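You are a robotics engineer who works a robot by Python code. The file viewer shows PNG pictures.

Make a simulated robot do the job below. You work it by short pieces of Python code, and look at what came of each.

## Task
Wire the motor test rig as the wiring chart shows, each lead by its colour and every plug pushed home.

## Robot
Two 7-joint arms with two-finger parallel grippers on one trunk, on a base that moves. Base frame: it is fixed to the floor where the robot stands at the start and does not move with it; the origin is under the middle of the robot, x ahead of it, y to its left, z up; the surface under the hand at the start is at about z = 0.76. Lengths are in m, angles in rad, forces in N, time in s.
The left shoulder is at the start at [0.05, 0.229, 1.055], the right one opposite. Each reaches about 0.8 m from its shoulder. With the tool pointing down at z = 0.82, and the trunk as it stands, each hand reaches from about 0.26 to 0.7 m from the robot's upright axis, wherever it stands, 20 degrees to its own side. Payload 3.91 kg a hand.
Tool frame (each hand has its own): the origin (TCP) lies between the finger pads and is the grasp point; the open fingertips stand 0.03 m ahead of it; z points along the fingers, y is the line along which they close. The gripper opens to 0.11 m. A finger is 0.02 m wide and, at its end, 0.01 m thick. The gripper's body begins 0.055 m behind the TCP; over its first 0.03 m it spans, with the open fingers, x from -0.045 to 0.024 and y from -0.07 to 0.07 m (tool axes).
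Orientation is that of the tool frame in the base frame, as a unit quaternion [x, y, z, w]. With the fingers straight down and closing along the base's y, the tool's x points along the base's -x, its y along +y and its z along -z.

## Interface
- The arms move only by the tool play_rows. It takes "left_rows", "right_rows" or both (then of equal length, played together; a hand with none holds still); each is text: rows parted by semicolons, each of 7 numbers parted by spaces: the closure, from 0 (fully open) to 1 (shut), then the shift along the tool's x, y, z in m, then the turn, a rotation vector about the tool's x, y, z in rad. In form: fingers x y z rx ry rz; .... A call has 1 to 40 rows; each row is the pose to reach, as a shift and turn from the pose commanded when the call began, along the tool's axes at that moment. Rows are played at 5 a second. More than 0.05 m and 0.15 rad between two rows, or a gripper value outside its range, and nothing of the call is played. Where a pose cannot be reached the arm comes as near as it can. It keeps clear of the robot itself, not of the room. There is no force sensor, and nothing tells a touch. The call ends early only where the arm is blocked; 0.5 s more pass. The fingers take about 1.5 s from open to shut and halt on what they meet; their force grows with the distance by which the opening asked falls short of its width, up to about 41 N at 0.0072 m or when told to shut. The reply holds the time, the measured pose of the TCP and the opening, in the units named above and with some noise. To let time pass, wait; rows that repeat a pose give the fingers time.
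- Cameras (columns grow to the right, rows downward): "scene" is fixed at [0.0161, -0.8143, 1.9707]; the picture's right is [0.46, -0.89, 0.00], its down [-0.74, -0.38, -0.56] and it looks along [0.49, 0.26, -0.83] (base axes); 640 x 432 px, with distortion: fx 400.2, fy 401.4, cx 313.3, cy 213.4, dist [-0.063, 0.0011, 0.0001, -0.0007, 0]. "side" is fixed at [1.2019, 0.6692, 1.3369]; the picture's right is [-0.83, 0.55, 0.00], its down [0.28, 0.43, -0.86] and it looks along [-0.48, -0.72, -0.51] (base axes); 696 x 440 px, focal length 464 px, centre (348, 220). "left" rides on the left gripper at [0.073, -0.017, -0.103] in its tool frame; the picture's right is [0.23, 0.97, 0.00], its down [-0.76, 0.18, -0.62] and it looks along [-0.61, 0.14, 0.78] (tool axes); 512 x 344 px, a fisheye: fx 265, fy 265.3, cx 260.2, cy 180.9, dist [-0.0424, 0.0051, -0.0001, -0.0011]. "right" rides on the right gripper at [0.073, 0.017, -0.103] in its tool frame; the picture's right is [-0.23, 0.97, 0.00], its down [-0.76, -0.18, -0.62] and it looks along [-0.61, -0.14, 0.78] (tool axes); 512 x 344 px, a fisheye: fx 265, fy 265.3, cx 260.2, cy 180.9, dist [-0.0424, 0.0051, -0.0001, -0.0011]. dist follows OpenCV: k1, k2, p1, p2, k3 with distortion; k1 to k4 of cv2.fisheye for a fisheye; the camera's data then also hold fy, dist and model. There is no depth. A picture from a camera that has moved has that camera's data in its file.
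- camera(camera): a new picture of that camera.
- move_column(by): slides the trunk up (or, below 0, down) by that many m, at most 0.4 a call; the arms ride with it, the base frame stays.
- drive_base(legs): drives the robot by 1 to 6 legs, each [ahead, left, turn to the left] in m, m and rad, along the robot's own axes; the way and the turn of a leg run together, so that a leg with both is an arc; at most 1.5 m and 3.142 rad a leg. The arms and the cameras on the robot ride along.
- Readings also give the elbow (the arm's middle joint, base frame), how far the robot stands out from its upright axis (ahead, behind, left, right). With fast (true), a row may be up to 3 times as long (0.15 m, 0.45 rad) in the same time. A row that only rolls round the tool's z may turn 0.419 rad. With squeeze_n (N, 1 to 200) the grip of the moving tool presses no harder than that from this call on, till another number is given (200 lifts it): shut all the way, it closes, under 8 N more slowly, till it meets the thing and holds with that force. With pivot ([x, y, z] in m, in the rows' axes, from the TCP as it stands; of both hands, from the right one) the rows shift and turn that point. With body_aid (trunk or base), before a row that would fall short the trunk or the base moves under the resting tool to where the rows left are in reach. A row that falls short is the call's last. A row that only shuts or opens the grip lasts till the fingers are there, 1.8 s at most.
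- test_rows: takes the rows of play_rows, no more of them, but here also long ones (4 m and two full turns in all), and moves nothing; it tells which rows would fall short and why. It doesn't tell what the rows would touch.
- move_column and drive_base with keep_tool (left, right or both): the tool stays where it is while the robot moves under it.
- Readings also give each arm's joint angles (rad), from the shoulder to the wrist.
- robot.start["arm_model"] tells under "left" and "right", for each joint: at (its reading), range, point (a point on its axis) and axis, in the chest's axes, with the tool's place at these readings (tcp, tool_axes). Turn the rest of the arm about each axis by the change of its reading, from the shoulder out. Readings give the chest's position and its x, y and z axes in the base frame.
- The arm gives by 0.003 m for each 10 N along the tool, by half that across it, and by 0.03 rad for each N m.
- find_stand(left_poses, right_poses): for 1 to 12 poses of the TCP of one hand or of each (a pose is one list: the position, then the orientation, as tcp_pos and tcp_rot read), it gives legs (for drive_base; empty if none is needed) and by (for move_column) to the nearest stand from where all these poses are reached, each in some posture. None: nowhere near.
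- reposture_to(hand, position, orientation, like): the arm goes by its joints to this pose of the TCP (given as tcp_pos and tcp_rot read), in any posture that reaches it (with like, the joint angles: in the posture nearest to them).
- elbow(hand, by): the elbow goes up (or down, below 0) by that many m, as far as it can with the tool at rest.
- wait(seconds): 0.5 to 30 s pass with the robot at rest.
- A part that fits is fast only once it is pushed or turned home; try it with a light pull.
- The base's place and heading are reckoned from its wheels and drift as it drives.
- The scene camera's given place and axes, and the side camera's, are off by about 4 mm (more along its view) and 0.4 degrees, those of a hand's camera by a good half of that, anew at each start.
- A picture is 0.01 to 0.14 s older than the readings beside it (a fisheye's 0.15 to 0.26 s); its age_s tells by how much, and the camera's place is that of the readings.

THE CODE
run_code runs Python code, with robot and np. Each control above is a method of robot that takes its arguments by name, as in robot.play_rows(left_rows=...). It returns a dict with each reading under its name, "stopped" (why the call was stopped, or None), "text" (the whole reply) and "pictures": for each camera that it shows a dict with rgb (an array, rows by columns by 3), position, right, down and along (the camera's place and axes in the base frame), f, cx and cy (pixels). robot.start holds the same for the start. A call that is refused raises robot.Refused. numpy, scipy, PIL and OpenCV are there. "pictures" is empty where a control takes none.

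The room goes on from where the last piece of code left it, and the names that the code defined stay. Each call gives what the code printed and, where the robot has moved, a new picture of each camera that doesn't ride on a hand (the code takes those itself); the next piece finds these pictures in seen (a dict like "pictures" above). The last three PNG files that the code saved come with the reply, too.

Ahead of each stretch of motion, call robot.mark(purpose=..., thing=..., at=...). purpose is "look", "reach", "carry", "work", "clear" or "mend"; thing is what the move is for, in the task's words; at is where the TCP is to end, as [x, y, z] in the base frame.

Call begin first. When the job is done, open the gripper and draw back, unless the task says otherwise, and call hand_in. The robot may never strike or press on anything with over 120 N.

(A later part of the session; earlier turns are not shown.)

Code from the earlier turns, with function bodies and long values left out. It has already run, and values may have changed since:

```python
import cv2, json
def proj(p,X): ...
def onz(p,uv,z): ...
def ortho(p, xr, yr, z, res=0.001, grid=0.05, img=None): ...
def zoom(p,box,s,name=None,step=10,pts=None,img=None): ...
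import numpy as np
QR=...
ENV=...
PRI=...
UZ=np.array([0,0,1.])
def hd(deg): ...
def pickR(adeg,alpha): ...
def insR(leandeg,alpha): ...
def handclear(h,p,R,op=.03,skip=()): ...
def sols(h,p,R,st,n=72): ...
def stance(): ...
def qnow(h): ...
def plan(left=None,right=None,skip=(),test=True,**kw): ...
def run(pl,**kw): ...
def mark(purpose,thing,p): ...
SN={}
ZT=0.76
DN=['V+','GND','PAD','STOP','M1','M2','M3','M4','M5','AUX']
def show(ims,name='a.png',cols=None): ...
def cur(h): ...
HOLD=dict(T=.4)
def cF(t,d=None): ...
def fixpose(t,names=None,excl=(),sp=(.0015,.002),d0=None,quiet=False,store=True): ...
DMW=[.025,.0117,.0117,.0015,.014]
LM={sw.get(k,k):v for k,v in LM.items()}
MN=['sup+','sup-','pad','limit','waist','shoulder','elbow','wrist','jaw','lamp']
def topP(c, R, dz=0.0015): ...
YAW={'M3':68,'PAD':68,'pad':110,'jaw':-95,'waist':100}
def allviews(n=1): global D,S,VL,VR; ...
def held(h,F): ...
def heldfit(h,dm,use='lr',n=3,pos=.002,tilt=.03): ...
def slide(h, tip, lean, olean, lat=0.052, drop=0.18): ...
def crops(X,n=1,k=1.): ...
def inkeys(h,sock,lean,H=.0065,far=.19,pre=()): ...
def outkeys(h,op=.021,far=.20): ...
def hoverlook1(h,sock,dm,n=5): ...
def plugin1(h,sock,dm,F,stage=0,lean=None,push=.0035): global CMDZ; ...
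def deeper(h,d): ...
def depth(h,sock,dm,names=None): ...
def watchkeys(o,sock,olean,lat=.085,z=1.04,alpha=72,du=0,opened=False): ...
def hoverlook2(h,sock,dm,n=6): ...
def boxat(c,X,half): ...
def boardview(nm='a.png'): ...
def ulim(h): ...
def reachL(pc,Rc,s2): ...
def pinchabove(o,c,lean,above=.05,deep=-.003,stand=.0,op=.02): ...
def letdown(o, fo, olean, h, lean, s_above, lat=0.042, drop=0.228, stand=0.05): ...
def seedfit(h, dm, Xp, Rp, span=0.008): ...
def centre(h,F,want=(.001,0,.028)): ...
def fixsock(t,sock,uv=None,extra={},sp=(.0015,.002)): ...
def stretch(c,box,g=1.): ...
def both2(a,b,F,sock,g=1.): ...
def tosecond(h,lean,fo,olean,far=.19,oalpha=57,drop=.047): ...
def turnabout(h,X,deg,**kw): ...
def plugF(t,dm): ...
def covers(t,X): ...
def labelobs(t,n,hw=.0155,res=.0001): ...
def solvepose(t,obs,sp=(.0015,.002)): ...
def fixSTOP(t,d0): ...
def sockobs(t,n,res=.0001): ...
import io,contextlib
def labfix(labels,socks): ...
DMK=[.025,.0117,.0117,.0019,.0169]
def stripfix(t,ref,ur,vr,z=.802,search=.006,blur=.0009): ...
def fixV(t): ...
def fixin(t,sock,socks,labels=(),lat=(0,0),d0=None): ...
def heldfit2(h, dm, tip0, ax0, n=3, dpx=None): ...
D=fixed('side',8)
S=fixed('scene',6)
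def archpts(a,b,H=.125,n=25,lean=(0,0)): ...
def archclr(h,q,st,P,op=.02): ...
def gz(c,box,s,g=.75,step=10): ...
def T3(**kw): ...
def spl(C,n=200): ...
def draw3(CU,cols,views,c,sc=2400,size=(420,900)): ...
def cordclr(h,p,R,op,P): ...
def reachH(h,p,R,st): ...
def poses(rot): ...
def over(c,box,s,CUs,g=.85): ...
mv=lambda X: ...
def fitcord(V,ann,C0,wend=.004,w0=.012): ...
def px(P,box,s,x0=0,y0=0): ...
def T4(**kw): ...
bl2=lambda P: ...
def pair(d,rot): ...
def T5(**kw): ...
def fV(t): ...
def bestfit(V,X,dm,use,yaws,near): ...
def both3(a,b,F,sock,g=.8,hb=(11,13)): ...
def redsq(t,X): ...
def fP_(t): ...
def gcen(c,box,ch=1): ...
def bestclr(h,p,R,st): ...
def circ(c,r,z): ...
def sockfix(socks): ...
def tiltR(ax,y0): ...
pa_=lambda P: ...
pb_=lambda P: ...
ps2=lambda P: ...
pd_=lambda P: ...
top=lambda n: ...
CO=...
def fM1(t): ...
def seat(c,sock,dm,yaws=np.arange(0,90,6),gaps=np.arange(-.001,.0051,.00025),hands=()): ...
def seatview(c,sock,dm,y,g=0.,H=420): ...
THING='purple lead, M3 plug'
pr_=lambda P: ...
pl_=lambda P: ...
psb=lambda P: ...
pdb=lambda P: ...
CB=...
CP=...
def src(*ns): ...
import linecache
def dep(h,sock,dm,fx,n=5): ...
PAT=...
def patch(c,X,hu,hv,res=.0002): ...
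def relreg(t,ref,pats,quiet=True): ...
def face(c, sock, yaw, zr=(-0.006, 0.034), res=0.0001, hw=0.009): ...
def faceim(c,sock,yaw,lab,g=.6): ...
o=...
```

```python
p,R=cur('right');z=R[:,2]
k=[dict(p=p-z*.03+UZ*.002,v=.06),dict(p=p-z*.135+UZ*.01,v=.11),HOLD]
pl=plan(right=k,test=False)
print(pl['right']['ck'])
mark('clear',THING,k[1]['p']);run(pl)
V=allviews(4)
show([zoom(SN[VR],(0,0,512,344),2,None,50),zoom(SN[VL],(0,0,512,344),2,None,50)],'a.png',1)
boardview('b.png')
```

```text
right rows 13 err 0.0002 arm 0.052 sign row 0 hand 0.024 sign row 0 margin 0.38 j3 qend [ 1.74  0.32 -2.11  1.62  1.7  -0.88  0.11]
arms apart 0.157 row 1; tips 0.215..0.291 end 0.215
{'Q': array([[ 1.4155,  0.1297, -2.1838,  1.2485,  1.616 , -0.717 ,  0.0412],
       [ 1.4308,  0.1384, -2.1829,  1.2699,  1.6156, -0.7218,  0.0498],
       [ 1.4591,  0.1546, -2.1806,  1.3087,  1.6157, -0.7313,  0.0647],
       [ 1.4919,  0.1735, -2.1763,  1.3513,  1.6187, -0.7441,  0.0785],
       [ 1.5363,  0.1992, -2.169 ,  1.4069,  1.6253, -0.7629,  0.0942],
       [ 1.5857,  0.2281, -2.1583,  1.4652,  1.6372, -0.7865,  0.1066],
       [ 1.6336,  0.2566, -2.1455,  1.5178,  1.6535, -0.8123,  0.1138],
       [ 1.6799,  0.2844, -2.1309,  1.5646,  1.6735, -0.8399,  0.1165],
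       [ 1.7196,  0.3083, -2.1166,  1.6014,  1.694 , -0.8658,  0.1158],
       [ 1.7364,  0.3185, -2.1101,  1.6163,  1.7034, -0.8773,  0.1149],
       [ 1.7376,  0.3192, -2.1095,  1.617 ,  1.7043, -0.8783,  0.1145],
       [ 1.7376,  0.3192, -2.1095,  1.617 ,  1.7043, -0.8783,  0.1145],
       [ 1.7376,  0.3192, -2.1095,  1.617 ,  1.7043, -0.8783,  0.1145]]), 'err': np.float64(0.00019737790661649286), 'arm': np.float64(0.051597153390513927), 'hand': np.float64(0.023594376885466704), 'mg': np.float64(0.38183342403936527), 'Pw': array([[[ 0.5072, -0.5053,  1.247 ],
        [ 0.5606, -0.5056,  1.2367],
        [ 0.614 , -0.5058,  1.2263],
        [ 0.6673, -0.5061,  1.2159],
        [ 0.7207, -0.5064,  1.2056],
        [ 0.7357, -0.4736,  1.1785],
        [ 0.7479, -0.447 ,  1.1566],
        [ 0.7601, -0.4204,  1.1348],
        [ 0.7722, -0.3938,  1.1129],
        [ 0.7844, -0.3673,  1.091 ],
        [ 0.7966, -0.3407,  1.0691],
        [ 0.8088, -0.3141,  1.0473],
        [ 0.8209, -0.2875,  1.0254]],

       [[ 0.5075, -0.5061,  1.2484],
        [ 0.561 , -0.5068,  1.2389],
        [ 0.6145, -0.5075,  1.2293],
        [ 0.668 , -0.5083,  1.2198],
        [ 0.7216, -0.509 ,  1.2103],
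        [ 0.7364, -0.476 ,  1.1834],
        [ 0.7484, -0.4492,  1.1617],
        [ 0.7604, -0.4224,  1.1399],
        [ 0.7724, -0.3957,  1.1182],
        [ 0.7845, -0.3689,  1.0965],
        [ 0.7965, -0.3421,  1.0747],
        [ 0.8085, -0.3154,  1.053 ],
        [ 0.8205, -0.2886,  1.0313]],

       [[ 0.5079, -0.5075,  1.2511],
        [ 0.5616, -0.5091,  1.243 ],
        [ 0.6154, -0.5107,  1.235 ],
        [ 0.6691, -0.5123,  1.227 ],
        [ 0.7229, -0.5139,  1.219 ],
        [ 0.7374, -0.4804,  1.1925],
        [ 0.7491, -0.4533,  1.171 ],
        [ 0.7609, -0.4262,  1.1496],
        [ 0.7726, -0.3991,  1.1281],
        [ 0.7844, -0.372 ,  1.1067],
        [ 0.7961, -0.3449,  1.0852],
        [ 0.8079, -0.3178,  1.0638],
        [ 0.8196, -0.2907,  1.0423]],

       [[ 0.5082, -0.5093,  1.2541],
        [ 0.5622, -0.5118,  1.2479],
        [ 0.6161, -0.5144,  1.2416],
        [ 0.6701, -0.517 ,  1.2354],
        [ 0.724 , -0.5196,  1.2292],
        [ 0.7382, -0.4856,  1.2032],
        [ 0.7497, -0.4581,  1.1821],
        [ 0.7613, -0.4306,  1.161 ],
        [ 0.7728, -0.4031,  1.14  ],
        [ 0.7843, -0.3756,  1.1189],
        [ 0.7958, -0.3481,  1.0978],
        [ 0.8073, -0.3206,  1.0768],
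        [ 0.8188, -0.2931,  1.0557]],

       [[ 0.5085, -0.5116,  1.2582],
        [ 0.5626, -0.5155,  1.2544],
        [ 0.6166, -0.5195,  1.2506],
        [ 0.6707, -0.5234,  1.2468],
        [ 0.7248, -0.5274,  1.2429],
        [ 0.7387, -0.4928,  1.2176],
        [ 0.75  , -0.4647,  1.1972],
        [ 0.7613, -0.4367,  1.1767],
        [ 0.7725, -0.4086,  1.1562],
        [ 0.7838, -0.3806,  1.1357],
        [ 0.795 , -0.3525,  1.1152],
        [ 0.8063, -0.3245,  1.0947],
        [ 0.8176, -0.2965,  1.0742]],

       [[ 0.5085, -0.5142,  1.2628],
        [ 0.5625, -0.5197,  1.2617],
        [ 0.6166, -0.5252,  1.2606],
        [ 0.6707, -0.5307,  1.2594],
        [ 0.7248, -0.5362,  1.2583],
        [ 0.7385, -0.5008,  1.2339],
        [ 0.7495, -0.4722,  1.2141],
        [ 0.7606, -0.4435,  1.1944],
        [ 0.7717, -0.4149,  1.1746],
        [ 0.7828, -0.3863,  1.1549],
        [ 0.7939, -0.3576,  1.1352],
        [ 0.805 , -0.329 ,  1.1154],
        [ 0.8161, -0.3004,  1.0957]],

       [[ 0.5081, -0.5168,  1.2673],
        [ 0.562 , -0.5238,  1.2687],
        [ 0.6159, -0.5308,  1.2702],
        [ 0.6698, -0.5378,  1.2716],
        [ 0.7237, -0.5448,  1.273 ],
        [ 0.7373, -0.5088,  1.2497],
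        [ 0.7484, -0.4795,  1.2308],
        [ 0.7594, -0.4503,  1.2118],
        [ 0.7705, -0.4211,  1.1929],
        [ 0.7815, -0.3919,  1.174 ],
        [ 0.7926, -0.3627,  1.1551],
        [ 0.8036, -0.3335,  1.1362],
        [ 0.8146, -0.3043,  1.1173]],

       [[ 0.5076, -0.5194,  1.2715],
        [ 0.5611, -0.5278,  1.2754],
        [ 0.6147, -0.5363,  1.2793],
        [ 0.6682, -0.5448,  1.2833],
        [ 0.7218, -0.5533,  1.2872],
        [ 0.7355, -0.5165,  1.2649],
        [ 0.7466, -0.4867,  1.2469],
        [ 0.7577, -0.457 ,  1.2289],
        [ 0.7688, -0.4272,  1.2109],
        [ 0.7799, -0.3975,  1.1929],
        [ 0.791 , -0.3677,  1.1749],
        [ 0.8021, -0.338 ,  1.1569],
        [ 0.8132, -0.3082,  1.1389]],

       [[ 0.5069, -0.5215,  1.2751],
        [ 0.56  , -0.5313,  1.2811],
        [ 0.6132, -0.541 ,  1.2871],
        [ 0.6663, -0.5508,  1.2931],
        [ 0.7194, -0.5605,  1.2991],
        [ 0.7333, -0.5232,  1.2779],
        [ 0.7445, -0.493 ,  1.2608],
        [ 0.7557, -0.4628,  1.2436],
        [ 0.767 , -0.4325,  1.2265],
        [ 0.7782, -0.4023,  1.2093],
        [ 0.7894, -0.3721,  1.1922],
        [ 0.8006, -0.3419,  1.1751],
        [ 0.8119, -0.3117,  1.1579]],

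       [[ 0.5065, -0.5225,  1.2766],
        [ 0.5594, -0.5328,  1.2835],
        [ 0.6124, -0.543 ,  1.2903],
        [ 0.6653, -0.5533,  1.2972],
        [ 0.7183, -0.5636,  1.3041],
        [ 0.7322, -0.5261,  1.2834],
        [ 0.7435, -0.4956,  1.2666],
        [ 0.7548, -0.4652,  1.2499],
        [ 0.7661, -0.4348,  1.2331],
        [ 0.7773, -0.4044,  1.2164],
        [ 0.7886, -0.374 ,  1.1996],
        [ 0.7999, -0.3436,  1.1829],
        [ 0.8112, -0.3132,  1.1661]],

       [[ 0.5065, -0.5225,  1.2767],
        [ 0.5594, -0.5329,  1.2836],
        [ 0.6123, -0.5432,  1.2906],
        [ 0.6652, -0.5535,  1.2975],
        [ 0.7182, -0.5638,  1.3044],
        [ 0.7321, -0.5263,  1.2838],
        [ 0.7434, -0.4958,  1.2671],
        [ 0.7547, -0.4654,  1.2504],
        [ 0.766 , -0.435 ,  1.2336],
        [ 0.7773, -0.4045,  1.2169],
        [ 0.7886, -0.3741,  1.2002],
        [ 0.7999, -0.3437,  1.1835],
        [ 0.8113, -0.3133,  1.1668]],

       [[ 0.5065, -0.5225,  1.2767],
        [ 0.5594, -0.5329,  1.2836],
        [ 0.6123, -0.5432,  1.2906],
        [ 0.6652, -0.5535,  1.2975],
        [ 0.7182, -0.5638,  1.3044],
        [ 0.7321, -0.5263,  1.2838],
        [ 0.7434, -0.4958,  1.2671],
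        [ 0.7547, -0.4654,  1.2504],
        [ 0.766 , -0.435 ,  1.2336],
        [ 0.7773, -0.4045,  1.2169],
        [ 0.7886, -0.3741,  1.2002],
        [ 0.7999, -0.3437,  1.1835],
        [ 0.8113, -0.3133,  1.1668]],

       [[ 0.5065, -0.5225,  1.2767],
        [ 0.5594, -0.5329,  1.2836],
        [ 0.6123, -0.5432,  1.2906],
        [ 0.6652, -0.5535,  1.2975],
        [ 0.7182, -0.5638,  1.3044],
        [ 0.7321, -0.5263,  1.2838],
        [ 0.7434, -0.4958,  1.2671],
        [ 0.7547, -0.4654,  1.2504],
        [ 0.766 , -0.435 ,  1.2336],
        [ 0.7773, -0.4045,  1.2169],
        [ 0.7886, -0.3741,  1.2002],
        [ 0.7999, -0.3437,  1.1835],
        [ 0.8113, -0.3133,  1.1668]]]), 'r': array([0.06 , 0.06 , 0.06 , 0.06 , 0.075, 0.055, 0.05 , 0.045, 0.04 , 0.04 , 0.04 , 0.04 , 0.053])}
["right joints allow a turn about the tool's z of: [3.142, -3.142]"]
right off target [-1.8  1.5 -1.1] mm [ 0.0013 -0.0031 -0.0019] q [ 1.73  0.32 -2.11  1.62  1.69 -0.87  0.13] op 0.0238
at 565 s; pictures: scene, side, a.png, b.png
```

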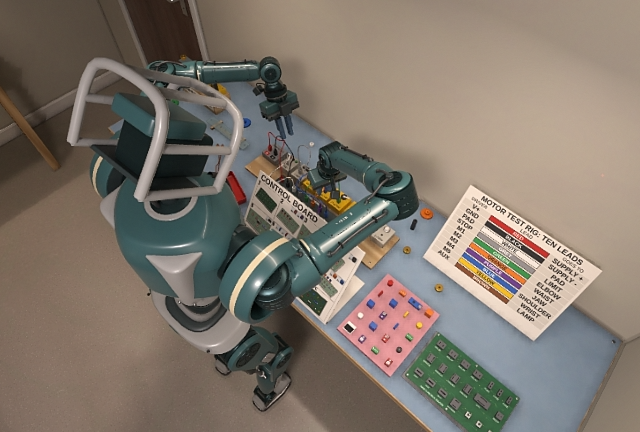

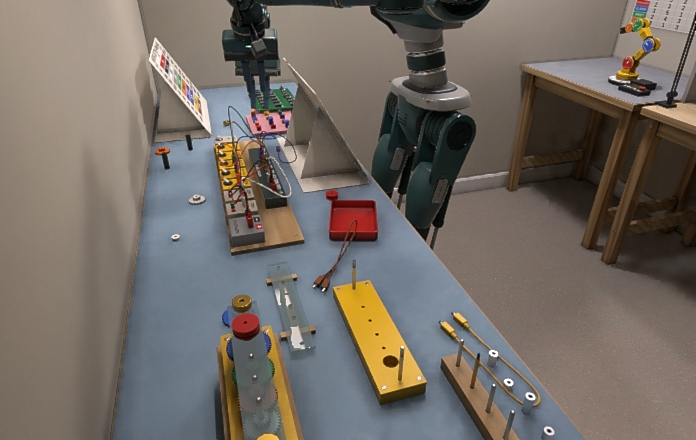

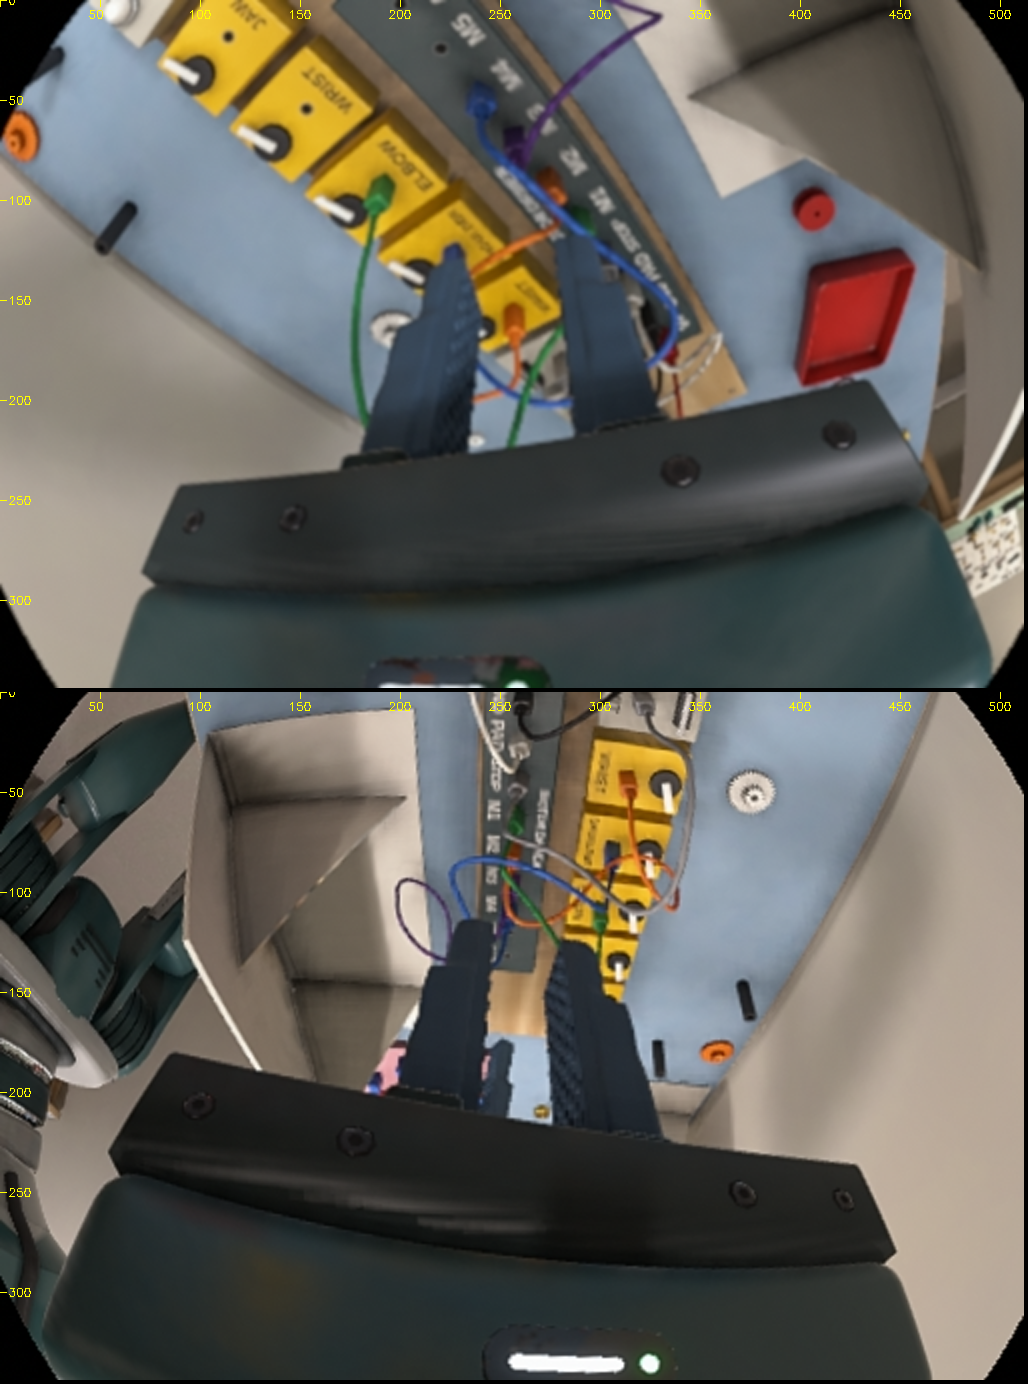

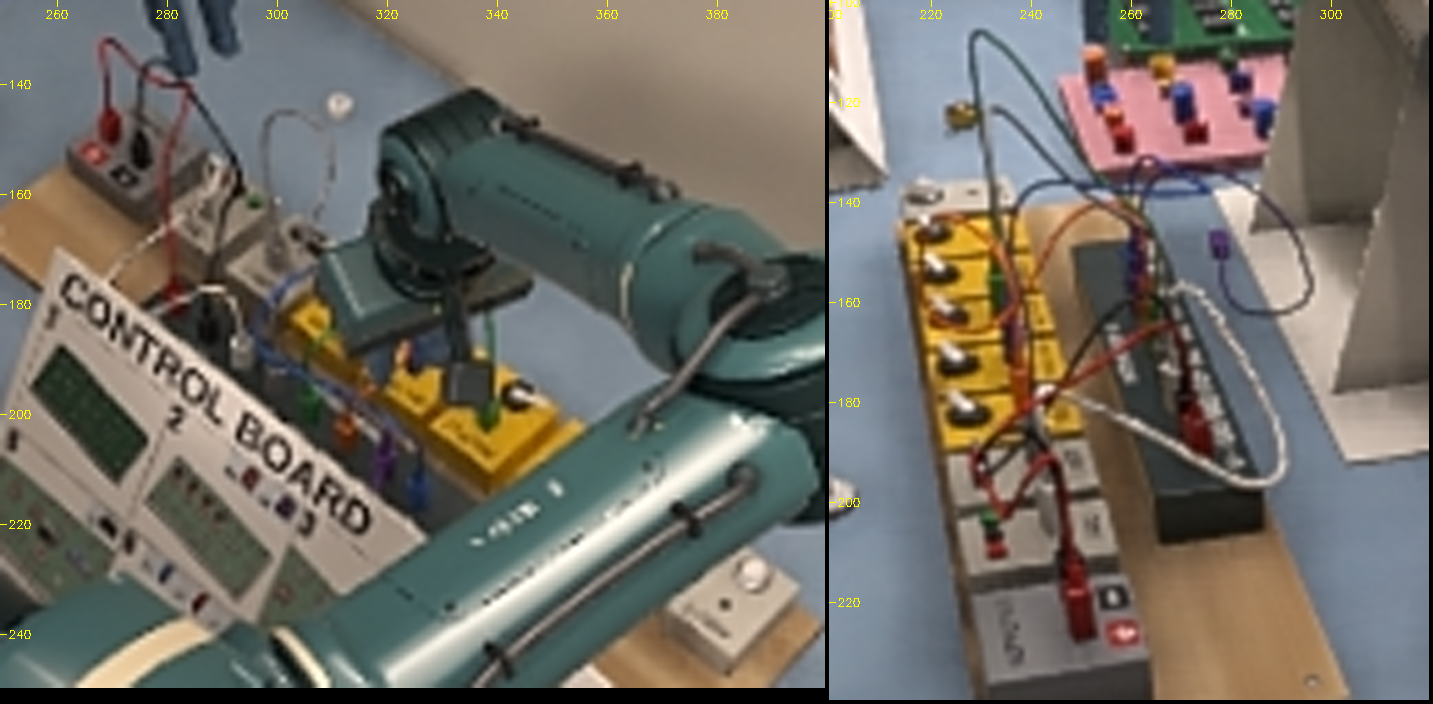

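```python
def fsrc(nm,last=True):
    out=None
    for k in sorted([k for k in linecache.cache if k.startswith('code')],key=lambda k:int(k[4:])):
        t='\n'+''.join(linecache.cache[k][2]) if len(linecache.cache[k])>2 else ''
        if '\ndef '+nm+'(' in t:
            i=t.rindex('\ndef '+nm+'(')+1;L=t[i:].split('\n');o=[L[0]]
            for l in L[1:]:
                if l and not l.startswith(' '): break
                o.append(l)
            out='\n'.join(o)
    print(out);print()
for n in('envd','handpts','armpts','handclear','sols','check','plan','run','timeline','insR','pickR','insRh','drive','legto','mark','fitcord','over','cordclr'): fsrc(n)
```

```text
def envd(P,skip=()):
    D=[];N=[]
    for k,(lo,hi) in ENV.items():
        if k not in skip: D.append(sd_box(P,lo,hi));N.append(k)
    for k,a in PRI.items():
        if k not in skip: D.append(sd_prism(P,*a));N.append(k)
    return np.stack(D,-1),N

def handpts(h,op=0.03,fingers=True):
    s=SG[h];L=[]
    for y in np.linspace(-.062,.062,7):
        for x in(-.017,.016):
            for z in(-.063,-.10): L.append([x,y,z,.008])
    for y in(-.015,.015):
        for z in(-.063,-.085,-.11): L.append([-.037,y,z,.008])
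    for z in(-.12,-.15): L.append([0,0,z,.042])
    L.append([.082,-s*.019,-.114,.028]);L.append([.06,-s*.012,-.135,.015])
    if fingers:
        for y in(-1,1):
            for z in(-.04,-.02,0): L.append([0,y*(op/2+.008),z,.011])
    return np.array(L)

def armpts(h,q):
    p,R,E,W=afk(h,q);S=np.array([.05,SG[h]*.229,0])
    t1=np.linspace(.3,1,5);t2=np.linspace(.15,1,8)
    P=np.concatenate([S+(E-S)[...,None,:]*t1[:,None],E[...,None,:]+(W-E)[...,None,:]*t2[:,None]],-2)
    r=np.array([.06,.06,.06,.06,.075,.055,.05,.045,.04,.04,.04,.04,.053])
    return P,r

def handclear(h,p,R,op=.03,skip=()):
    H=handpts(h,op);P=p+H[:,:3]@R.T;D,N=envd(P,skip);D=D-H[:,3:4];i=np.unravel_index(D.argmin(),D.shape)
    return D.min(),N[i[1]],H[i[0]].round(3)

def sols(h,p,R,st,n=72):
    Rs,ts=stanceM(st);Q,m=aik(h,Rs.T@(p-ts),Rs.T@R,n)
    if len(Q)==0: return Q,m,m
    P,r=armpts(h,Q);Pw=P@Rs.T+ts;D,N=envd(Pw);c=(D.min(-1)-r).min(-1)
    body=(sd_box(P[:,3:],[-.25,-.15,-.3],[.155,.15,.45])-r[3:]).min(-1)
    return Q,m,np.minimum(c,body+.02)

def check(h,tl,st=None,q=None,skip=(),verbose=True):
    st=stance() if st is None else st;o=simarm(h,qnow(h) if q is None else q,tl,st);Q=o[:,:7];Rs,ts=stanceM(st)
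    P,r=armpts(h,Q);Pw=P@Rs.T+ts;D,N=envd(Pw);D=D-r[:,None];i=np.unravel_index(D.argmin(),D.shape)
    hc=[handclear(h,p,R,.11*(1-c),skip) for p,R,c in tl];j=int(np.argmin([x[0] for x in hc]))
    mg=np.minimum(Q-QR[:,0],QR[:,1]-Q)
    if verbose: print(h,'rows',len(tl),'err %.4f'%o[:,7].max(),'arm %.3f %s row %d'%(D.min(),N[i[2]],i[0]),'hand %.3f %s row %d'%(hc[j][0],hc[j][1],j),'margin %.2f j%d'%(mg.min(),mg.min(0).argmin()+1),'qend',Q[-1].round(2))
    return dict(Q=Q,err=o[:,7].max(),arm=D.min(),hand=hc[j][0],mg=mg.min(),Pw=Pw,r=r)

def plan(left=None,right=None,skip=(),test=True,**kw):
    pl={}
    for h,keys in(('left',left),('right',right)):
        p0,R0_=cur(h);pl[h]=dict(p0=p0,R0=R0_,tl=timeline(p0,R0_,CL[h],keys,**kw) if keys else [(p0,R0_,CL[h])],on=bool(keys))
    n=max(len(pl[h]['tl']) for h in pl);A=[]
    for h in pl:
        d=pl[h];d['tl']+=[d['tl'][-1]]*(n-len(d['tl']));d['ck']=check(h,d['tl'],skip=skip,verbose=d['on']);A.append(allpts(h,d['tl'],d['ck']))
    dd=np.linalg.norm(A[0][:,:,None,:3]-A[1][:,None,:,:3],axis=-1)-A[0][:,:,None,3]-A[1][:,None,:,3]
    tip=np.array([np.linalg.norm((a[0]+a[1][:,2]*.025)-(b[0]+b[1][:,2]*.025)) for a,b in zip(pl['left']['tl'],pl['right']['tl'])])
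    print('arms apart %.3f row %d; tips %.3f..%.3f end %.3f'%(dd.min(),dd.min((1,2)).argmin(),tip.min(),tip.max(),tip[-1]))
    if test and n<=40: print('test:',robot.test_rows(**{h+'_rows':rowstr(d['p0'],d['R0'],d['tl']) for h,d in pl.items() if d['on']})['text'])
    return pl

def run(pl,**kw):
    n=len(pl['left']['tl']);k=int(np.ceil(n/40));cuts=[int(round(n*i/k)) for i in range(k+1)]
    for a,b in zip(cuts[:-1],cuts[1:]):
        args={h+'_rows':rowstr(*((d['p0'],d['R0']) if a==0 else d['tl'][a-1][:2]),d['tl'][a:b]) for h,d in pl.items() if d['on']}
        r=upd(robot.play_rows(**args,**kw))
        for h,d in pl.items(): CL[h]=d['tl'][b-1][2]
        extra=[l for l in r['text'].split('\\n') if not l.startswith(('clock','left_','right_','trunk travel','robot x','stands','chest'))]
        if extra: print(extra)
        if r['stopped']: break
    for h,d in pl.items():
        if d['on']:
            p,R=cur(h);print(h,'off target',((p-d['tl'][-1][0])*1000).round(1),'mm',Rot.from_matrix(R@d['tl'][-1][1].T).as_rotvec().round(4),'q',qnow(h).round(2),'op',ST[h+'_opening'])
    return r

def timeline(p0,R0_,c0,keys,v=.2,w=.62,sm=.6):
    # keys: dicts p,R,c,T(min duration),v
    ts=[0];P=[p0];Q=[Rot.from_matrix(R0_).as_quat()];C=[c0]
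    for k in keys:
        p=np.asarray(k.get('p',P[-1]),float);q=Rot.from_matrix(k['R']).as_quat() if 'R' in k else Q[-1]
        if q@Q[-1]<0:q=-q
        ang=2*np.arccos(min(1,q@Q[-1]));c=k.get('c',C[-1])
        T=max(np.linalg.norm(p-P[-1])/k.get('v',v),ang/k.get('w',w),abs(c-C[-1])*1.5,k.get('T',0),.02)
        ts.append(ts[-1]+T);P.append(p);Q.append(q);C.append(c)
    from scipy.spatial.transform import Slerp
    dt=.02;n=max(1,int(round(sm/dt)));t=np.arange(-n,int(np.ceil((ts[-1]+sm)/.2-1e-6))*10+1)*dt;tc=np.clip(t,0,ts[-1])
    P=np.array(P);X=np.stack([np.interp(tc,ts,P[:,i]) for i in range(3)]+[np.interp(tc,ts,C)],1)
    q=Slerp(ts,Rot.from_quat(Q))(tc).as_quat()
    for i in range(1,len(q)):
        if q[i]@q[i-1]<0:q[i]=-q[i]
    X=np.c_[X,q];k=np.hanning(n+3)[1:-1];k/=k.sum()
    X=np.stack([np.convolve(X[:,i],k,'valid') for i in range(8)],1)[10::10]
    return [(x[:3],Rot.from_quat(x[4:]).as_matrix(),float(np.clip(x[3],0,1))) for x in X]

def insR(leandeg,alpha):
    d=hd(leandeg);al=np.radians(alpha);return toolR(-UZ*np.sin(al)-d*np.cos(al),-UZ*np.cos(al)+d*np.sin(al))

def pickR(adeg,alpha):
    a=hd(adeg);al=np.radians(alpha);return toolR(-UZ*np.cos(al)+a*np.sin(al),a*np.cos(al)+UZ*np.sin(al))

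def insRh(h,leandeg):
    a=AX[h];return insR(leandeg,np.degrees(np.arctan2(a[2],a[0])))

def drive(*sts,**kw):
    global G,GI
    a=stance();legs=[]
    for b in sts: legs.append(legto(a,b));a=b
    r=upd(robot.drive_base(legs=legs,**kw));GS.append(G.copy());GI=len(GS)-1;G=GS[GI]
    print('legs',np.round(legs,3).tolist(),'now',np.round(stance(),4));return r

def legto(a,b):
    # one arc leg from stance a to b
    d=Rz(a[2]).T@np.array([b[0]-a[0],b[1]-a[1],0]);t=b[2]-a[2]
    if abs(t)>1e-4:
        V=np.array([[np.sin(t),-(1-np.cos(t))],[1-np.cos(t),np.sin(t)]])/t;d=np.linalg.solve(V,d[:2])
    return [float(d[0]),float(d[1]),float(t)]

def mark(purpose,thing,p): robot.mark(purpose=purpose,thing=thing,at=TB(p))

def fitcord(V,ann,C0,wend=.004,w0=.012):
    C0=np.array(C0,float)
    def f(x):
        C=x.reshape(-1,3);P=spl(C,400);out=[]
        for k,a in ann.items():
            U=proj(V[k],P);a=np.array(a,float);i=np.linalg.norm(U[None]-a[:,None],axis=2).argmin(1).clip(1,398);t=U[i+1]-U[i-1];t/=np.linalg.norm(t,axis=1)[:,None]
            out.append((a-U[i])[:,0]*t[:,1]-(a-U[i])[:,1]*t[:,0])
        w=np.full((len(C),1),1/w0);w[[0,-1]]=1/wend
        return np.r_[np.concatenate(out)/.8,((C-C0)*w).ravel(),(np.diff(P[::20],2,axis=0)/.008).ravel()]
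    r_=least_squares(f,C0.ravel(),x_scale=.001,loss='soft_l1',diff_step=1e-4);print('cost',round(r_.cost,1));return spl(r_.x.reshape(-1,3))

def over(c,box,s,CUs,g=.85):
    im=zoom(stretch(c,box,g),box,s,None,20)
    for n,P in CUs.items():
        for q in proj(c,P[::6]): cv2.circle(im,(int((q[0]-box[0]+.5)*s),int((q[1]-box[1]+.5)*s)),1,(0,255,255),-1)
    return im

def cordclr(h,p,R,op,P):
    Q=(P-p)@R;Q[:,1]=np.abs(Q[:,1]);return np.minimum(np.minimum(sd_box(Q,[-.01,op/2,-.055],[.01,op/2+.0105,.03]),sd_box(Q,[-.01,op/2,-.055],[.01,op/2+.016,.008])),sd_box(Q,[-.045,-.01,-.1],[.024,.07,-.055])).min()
at 565 s; pictures: none, as the robot has not moved
```

```python
print(ENV);print(PRI)
fixpose(VL);fixpose(VR);V['l']=cF(VL);V['r']=cF(VR)
show([over(V['l'],(90,0,290,220),4,{'p':CP}),over(V['r'],(240,0,512,200),3.4,{'p':CP})])
show([over(V['d'],(250,50,380,200),6,{'p':CP}),zoom(stretch(V['d'],(255,125,305,175),.8),(255,125,305,175),14,None,10)],'b.png')
```

```text
{'table': ([0.54, -1.25, 0.7], [1.16, 0.75, 0.76]), 'wall': ([1.162, -2, 0], [1.5, 2, 2.5]), 'board': ([0.8, -0.507, 0.7], [0.965, 0.127, 0.773]), 'driver': ([0.805, -0.362, 0.7], [0.866, -0.035, 0.804]), 'mods': ([0.88, -0.495, 0.7], [0.957, 0.115, 0.804]), 'knobs': ([0.925, -0.48, 0.7], [0.957, 0.02, 0.825]), 'tray': ([0.595, -0.0, 0.7], [0.745, 0.175, 0.797]), 'example': ([0.91, 0.44, 0.7], [1.015, 0.74, 0.9]), 'ybase': ([0.712, 0.315, 0.7], [0.792, 0.58, 0.787]), 'post1': ([0.745, 0.332, 0.7], [0.76, 0.35, 0.85]), 'post2': ([0.745, 0.55, 0.7], [0.76, 0.57, 0.85]), 'plate': ([0.84, 0.19, 0.7], [0.905, 0.45, 0.777]), 'rack': ([0.63, 0.525, 0.7], [0.675, 0.72, 0.84]), 'spacers': ([0.575, 0.54, 0.7], [0.61, 0.7, 0.795]), 'bluegear': ([0.93, 0.29, 0.7], [0.99, 0.35, 0.778]), 'wgear': ([1.005, -0.175, 0.7],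 [1.047, -0.13, 0.78]), 'wsmall': ([1.065, 0.005, 0.7], [1.09, 0.03, 0.772]), 'pil1': ([1.095, -0.405, 0.7], [1.115, -0.382, 0.815]), 'pil2': ([1.025, -0.525, 0.7], [1.045, -0.503, 0.815]), 'ogear': ([1.09, -0.55, 0.7], [1.14, -0.495, 0.78]), 'pink': ([0.57, -0.772, 0.7], [0.828, -0.56, 0.81]), 'pcb': ([0.595, -1.085, 0.7], [0.778, -0.79, 0.795]), 'wallR': ([-1, -1.6, 0], [1.5, -1.256, 2.5])}
{'sign': ([(0.553, 0.76), (0.752, 0.76), (0.712, 1.034), (0.702, 1.034)], -0.532, -0.108), 'chart': ([(0.953, 0.76), (1.16, 0.76), (1.11, 1.03), (1.09, 1.03)], -1.035, -0.61)}
L527 fix [ 3.7 -1.3  1.1 -1.2 -1.8  1.8] {'AUX': 0.33}
R527 fix [-1.2  0.3  0.1 -0.4  0.4  0.5] {'wrist': 0.15, 'jaw': 0.11, 'M5': 0.02}
at 565 s; pictures: a.png, b.png
```

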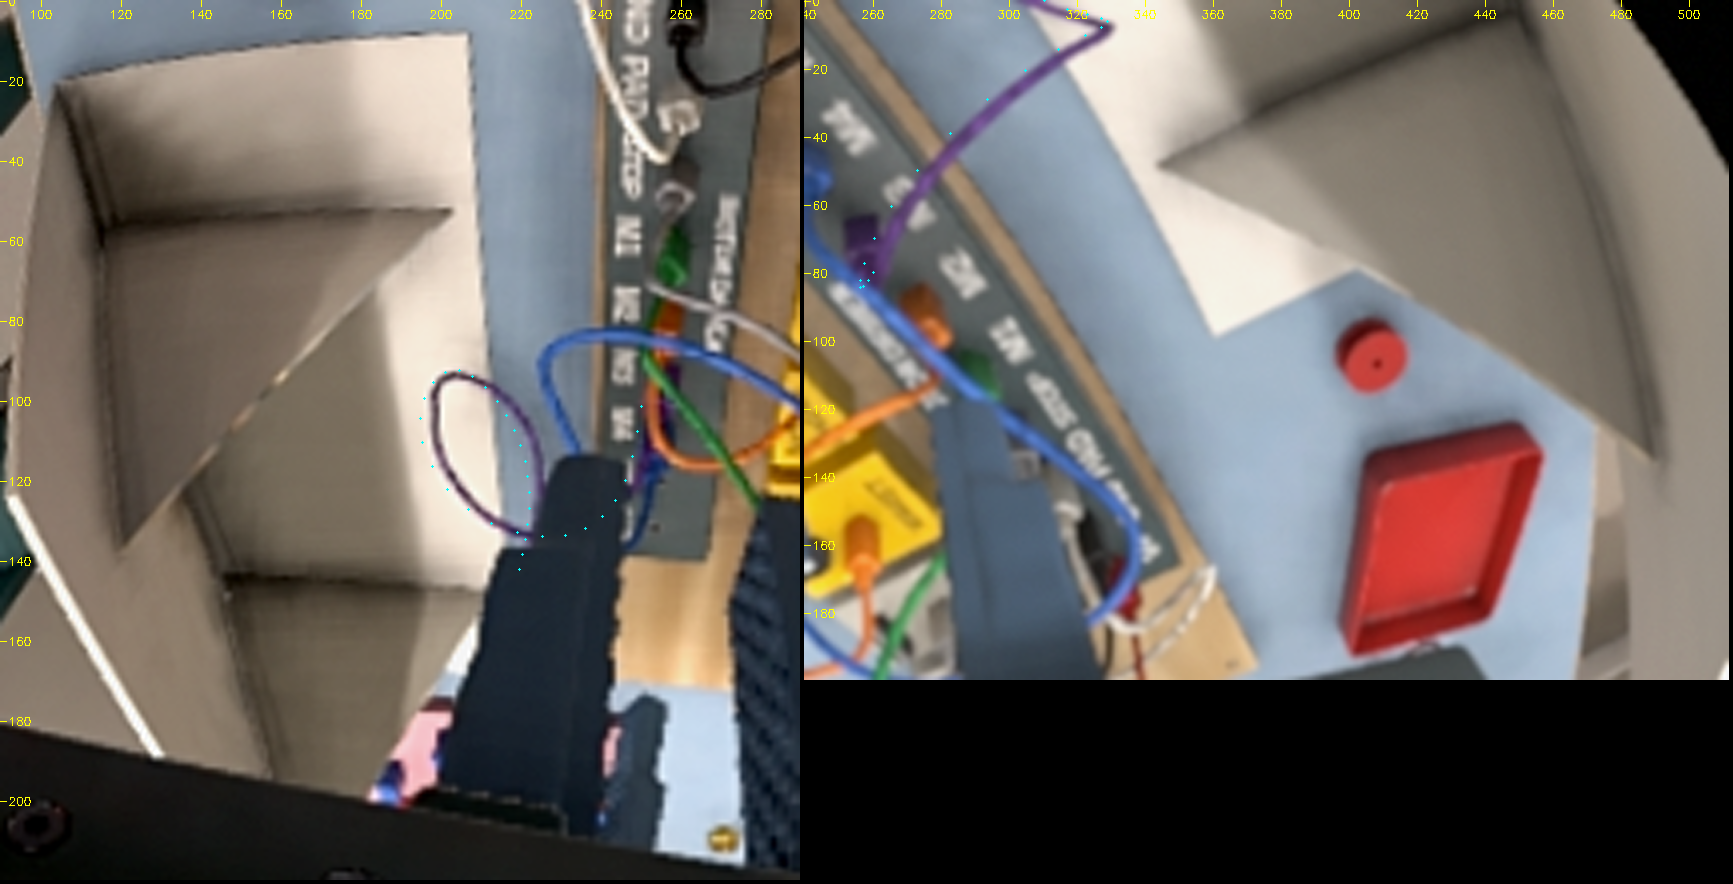

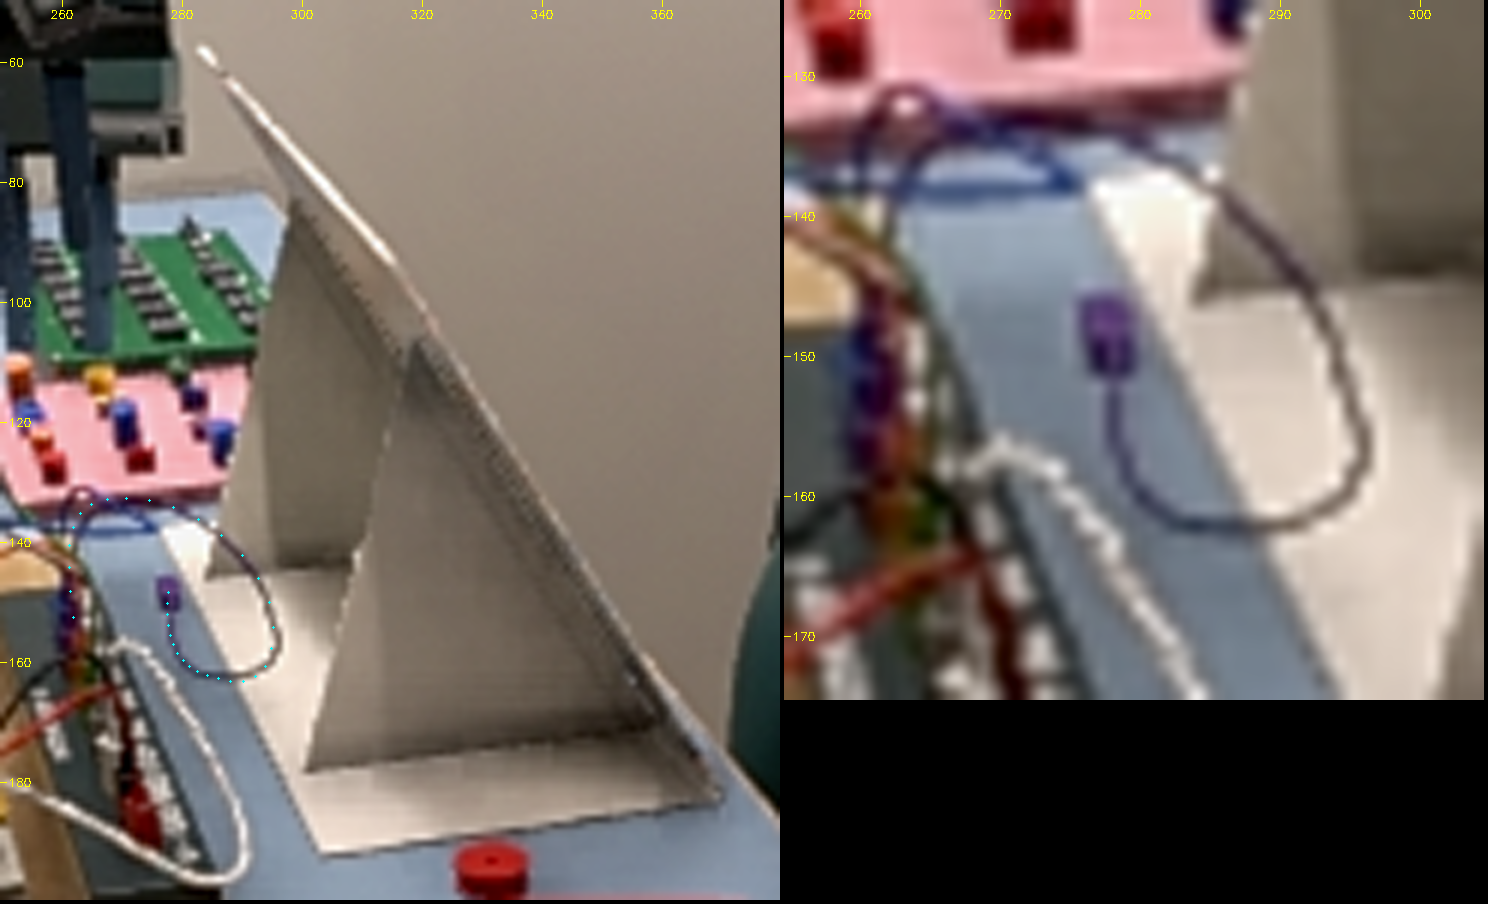

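```python
print('near tip',onz(V['d'],(300.5,178),.763),onz(V['l'],(202.5,52),.763),onz(V['r'],(344,48),.763))
print('far tip',onz(V['d'],(284,146),.763),onz(V['l'],(209,147),.763))
print('fin top',T5(l=(120,137),r=(491,136),d=(318.5,106)))
print('plug',onz(V['d'],(277.8,148.5),.766),onz(V['d'],(278,151),.766),onz(V['d'],(277.6,146),.772))
for uv in[(278,153),(278.2,156),(279,159),(281,161),(285,162),(289,162)]: print(uv,onz(V['d'],uv,.7615).round(4))
s=np.r_[0,np.cumsum(np.linalg.norm(np.diff(CP,axis=0),axis=1))];print(s[-1])
for a in np.arange(0,s[-1],.02): print(round(a,2),CP[np.searchsorted(s,a)].round(3))
```

```text
near tip [ 0.7378 -0.1945  0.763 ] [ 0.7438 -0.1959  0.763 ] [ 0.7377 -0.1932  0.763 ]
far tip [ 0.738  -0.4449  0.763 ] [ 0.7356 -0.4492  0.763 ]
[ 0.6797 -0.1957  0.9659] [[-2.1, -0.6], [-2.6, -2.1], [-0.6, -0.7]]
fin top [ 0.6797 -0.1957  0.9659]
plug [ 0.7621 -0.4224  0.766 ] [ 0.7651 -0.4017  0.766 ] [ 0.7612 -0.4288  0.772 ]
(278, 153) [ 0.7664 -0.3963  0.7615]
(278.2, 156) [ 0.77   -0.3724  0.7615]
(279, 159) [ 0.7717 -0.3485  0.7615]
(281, 161) [ 0.7686 -0.3316  0.7615]
(285, 162) [ 0.7583 -0.3206  0.7615]
(289, 162) [ 0.7467 -0.317   0.7615]
0.3727567366417384
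0.0 [ 0.833 -0.244  0.833]
0.02 [ 0.832 -0.252  0.852]
0.04 [ 0.828 -0.261  0.869]
0.06 [ 0.814 -0.274  0.876]
0.08 [ 0.795 -0.281  0.873]
0.1 [ 0.777 -0.284  0.866]
0.12 [ 0.76  -0.282  0.855]
0.14 [ 0.746 -0.278  0.84 ]
0.16 [ 0.738 -0.272  0.823]
0.18 [ 0.735 -0.269  0.806]
0.2 [ 0.74  -0.269  0.787]
0.22 [ 0.75  -0.281  0.774]
0.24 [ 0.758 -0.298  0.769]
0.26 [ 0.764 -0.316  0.765]
0.28 [ 0.768 -0.336  0.761]
0.3 [ 0.77  -0.356  0.76 ]
0.32 [ 0.77  -0.375  0.76 ]
0.34 [ 0.768 -0.396  0.761]
0.36 [ 0.764 -0.416  0.764]
at 565 s; pictures: none, as the robot has not moved
```

```python
PRI0=dict(PRI)
PRI['sign']=([(0.553,0.76),(0.572,0.76),(0.714,1.031),(0.702,1.036)],-0.532,-0.108)
PRI['fin1']=([(0.56,0.76),(0.742,0.76),(0.683,0.97)],-0.200,-0.190)
PRI['fin2']=([(0.56,0.76),(0.742,0.76),(0.683,0.97)],-0.451,-0.440)
ENV['signbase']=([0.553,-0.532,0.7],[0.752,-0.108,0.7635])
print(QR.round(2).tolist(),stance(),qnow('right'))
def opts(h,p,R,st,mmin=.12):
    Q,m,c=sols(h,p,R,st,72)
    if not len(Q): return None
    ok=(m>mmin)&(Q[:,4]>-.3)&(Q[:,2]<-.6)
    if not ok.any(): return None
    i=np.argmax(np.where(ok,c,-9));return round(float(c[i]),3),round(float(m[i]),2),Q[i].round(2).tolist()
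cj=np.array([.7625,-.421,.766])
st0=np.array(stance())
for dv,hh in((0,st0[2]),(-.12,.08),(-.2,.1)):
  st=(ulim(hh)-.007,st0[1]+dv,hh,st0[3]);print('st',np.round(st,3))
  for ad in(-100,-115,-130,-145):
    for be in(20,30,40):
        R=pickR(ad,be);p=topP(cj,R);hc=handclear('right',p,R,.03,skip=('table','signbase'))
        print(' ',ad,be,round(hc[0],3),hc[1],opts('right',p,R,st))
```

```text
[[-1.15, 2.97], [-0.4, 2.57], [-2.57, 2.57], [0.03, 2.51], [-2.86, 2.86], [-2.01, 2.01], [-3.0, 3.0]] (np.float64(0.3489218665747342), np.float64(-0.2797474938320772), np.float64(0.07328380883057609), np.float64(1.268)) [ 1.728  0.318 -2.108  1.618  1.686 -0.874  0.131]
st [ 0.349 -0.28   0.073  1.268]
  -100 20 0.013 board (0.007, 0.16, [1.4, 0.21, -2.4, 1.41, 1.5, -1.04, -0.02])
  -100 30 0.012 board (0.005, 0.14, [1.37, 0.08, -2.43, 1.27, 1.58, -1.2, -0.05])
  -100 40 0.009 driver (-0.004, 0.17, [1.27, -0.01, -2.39, 1.08, 1.58, -1.41, -0.1])
  -115 20 0.008 fin2 (0.017, 0.16, [1.4, 0.21, -2.4, 1.34, 1.64, -1.04, 0.1])
  -115 30 0.012 board (0.021, 0.13, [1.36, 0.08, -2.43, 1.16, 1.76, -1.21, 0.03])
  -115 40 0.003 driver (0.007, 0.17, [1.25, -0.02, -2.4, 0.93, 1.76, -1.43, -0.06])
  -130 20 0.005 fin2 (0.026, 0.16, [1.4, 0.22, -2.41, 1.29, 1.78, -1.02, 0.23])
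  -130 30 0.012 board (0.031, 0.12, [1.35, 0.09, -2.44, 1.08, 1.93, -1.21, 0.11])
  -130 40 0.003 driver (0.012, 0.16, [1.23, -0.02, -2.41, 0.78, 1.95, -1.45, -0.01])
  -145 20 0.007 fin2 (0.034, 0.14, [1.41, 0.23, -2.42, 1.25, 1.91, -1.0, 0.36])
  -145 30 0.014 board (0.035, 0.18, [1.32, 0.14, -2.38, 1.01, 2.01, -1.23, 0.22])
  -145 40 0.003 driver (0.015, 0.14, [1.21, -0.01, -2.43, 0.66, 2.13, -1.47, 0.06])
st [ 0.348 -0.4    0.08   1.268]
  -100 20 0.013 board (0.001, 0.17, [1.35, -0.12, -2.4, 1.11, 1.72, -1.11, -0.05])
  -100 30 0.012 board (-0.007, 0.13, [1.27, -0.25, -2.44, 0.87, 1.79, -1.3, -0.14])
  -100 40 0.009 driver None
  -115 20 0.008 fin2 (0.011, 0.16, [1.34, -0.12, -2.4, 1.04, 1.85, -1.12, 0.08])
  -115 30 0.012 board (-0.001, 0.17, [1.22, -0.23, -2.37, 0.74, 1.86, -1.36, -0.04])
  -115 40 0.003 driver None
  -130 20 0.005 fin2 (0.02, 0.15, [1.34, -0.11, -2.41, 0.99, 1.97, -1.11, 0.22])
  -130 30 0.012 board (0.004, 0.17, [1.2, -0.23, -2.39, 0.64, 2.01, -1.38, 0.06])
  -130 40 0.003 driver None
  -145 20 0.007 fin2 (0.028, 0.14, [1.34, -0.09, -2.43, 0.97, 2.09, -1.08, 0.38])
  -145 30 0.014 board (0.009, 0.16, [1.2, -0.21, -2.41, 0.59, 2.16, -1.37, 0.19])
  -145 40 0.003 driver None
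st [ 0.345 -0.48   0.1    1.268]
  -100 20 0.013 board (-0.017, 0.12, [1.17, -0.28, -2.17, 0.74, 1.58, -1.31, -0.15])
  -100 30 0.012 board None
  -100 40 0.009 driver None
  -115 20 0.008 fin2 (-0.014, 0.12, [1.13, -0.28, -2.1, 0.65, 1.61, -1.35, -0.0])
  -115 30 0.012 board None
  -115 40 0.003 driver None
  -130 20 0.005 fin2 (-0.008, 0.13, [1.13, -0.28, -2.11, 0.59, 1.72, -1.34, 0.16])
  -130 30 0.012 board None
  -130 40 0.003 driver None
  -145 20 0.007 fin2 (0.003, 0.12, [1.18, -0.28, -2.27, 0.58, 2.0, -1.27, 0.33])
  -145 30 0.014 board None
  -145 40 0.003 driver None
at 565 s; pictures: none, as the robot has not moved
```

```python
def cordP2(c,lean,al,dz=-.0005):
    R=insR(lean,al);return np.array([c[0],c[1],ZT+dz])-R@np.array([.01,0,.03]),R
cc=np.array([.7705,-.360,.7615])
for dv,hh in((0,st0[2]),(.06,.07)):
  st=(st0[0],st0[1]+dv,hh,st0[3]);print('st',np.round(st,3))
  for ld in(-30,-45,-55,-65):
    for al in(58,64,70):
        p,R=cordP2(cc,ld,al);hc=handclear('right',p,R,.024,skip=('table','signbase'))
        Q,m,c_=sols('right',p,R,st,72);j=np.argmin(np.abs(Q[:,2]+2.11)+(Q[:,4]<-.3)*9+(Q[:,5]>.2)*9)
        print(' ',ld,al,round(hc[0],3),hc[1],hc[2],opts('right',p,R,st),'| q3=-2.1:',round(c_[j],3))
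```

```text
st [ 0.349 -0.28   0.073  1.268]
  -30 58 -0.002 driver [ 0.    -0.02  -0.02   0.011] (0.037, 0.13, [1.33, 0.22, -2.44, 0.98, 2.61, -0.97, -2.31]) | q3=-2.1: 0.018
  -30 64 0.003 driver [ 0.    -0.02  -0.02   0.011] (0.041, 0.13, [1.37, 0.24, -2.44, 1.12, 2.47, -0.84, -2.17]) | q3=-2.1: 0.021
  -30 70 0.008 driver [ 0.    -0.02  -0.02   0.011] (0.037, 0.13, [1.41, 0.25, -2.44, 1.23, 2.28, -0.74, -1.98]) | q3=-2.1: 0.021
  -45 58 -0.003 driver [ 0.    -0.02  -0.02   0.011] (0.033, 0.17, [1.33, 0.32, -2.39, 1.11, 2.61, -0.81, -2.12]) | q3=-2.1: 0.016
  -45 64 0.001 driver [ 0.    -0.02  -0.02   0.011] (0.033, 0.18, [1.37, 0.33, -2.39, 1.21, 2.42, -0.72, -1.93]) | q3=-2.1: 0.019
  -45 70 0.005 driver [ 0.    -0.02  -0.02   0.011] (0.029, 0.19, [1.39, 0.32, -2.38, 1.3, 2.19, -0.66, -1.7]) | q3=-2.1: 0.017
  -55 58 -0.002 driver [ 0.    -0.02  -0.02   0.011] (0.028, 0.15, [1.35, 0.36, -2.42, 1.2, 2.66, -0.68, -2.02]) | q3=-2.1: 0.014
  -55 64 0.001 driver [ 0.    -0.02  -0.02   0.011] (0.028, 0.16, [1.38, 0.36, -2.41, 1.28, 2.44, -0.61, -1.79]) | q3=-2.1: 0.014
  -55 70 0.004 driver [ 0.    -0.02  -0.02   0.011] (0.023, 0.17, [1.4, 0.35, -2.4, 1.35, 2.17, -0.57, -1.52]) | q3=-2.1: 0.013
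  -65 58 0.0 driver [ 0.    -0.02  -0.02   0.011] (0.022, 0.12, [1.37, 0.4, -2.44, 1.28, 2.71, -0.55, -1.92]) | q3=-2.1: 0.002
  -65 64 0.001 driver [ 0.    -0.02  -0.02   0.011] (0.02, 0.14, [1.4, 0.39, -2.43, 1.35, 2.43, -0.49, -1.63]) | q3=-2.1: 0.002
  -65 70 0.003 driver [ 0.    -0.02  -0.02   0.011] (0.018, 0.16, [1.41, 0.37, -2.41, 1.4, 2.11, -0.49, -1.3]) | q3=-2.1: 0.007
st [ 0.349 -0.22   0.07   1.268]
  -30 58 -0.002 driver [ 0.    -0.02  -0.02   0.011] (0.036, 0.14, [1.33, 0.35, -2.42, 1.03, 2.56, -0.99, -2.38]) | q3=-2.1: 0.02
  -30 64 0.003 driver [ 0.    -0.02  -0.02   0.011] (0.038, 0.14, [1.38, 0.38, -2.43, 1.17, 2.42, -0.85, -2.24]) | q3=-2.1: 0.017
  -30 70 0.008 driver [ 0.    -0.02  -0.02   0.011] (0.034, 0.13, [1.41, 0.39, -2.43, 1.29, 2.23, -0.75, -2.06]) | q3=-2.1: 0.015
  -45 58 -0.003 driver [ 0.    -0.02  -0.02   0.011] (0.029, 0.19, [1.33, 0.45, -2.38, 1.14, 2.56, -0.85, -2.2]) | q3=-2.1: 0.011
  -45 64 0.001 driver [ 0.    -0.02  -0.02   0.011] (0.029, 0.19, [1.37, 0.47, -2.38, 1.25, 2.38, -0.75, -2.02]) | q3=-2.1: 0.013
  -45 70 0.005 driver [ 0.    -0.02  -0.02   0.011] (0.024, 0.19, [1.39, 0.47, -2.37, 1.34, 2.16, -0.68, -1.8]) | q3=-2.1: 0.011
  -55 58 -0.002 driver [ 0.    -0.02  -0.02   0.011] (0.023, 0.16, [1.35, 0.5, -2.4, 1.21, 2.63, -0.74, -2.1]) | q3=-2.1: 0.007
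  -55 64 0.001 driver [ 0.    -0.02  -0.02   0.011] (0.023, 0.17, [1.38, 0.5, -2.4, 1.31, 2.41, -0.65, -1.89]) | q3=-2.1: 0.008
  -55 70 0.004 driver [ 0.    -0.02  -0.02   0.011] (0.019, 0.18, [1.4, 0.5, -2.39, 1.39, 2.15, -0.6, -1.63]) | q3=-2.1: 0.007
  -65 58 0.0 driver [ 0.    -0.02  -0.02   0.011] (0.017, 0.14, [1.37, 0.54, -2.43, 1.29, 2.68, -0.61, -2.01]) | q3=-2.1: -0.0
  -65 64 0.001 driver [ 0.    -0.02  -0.02   0.011] (0.015, 0.15, [1.39, 0.53, -2.42, 1.37, 2.42, -0.54, -1.75]) | q3=-2.1: 0.003
  -65 70 0.003 driver [ 0.    -0.02  -0.02   0.011] (0.013, 0.16, [1.41, 0.52, -2.41, 1.43, 2.12, -0.51, -1.44]) | q3=-2.1: 0.0
at 565 s; pictures: none, as the robot has not moved
```

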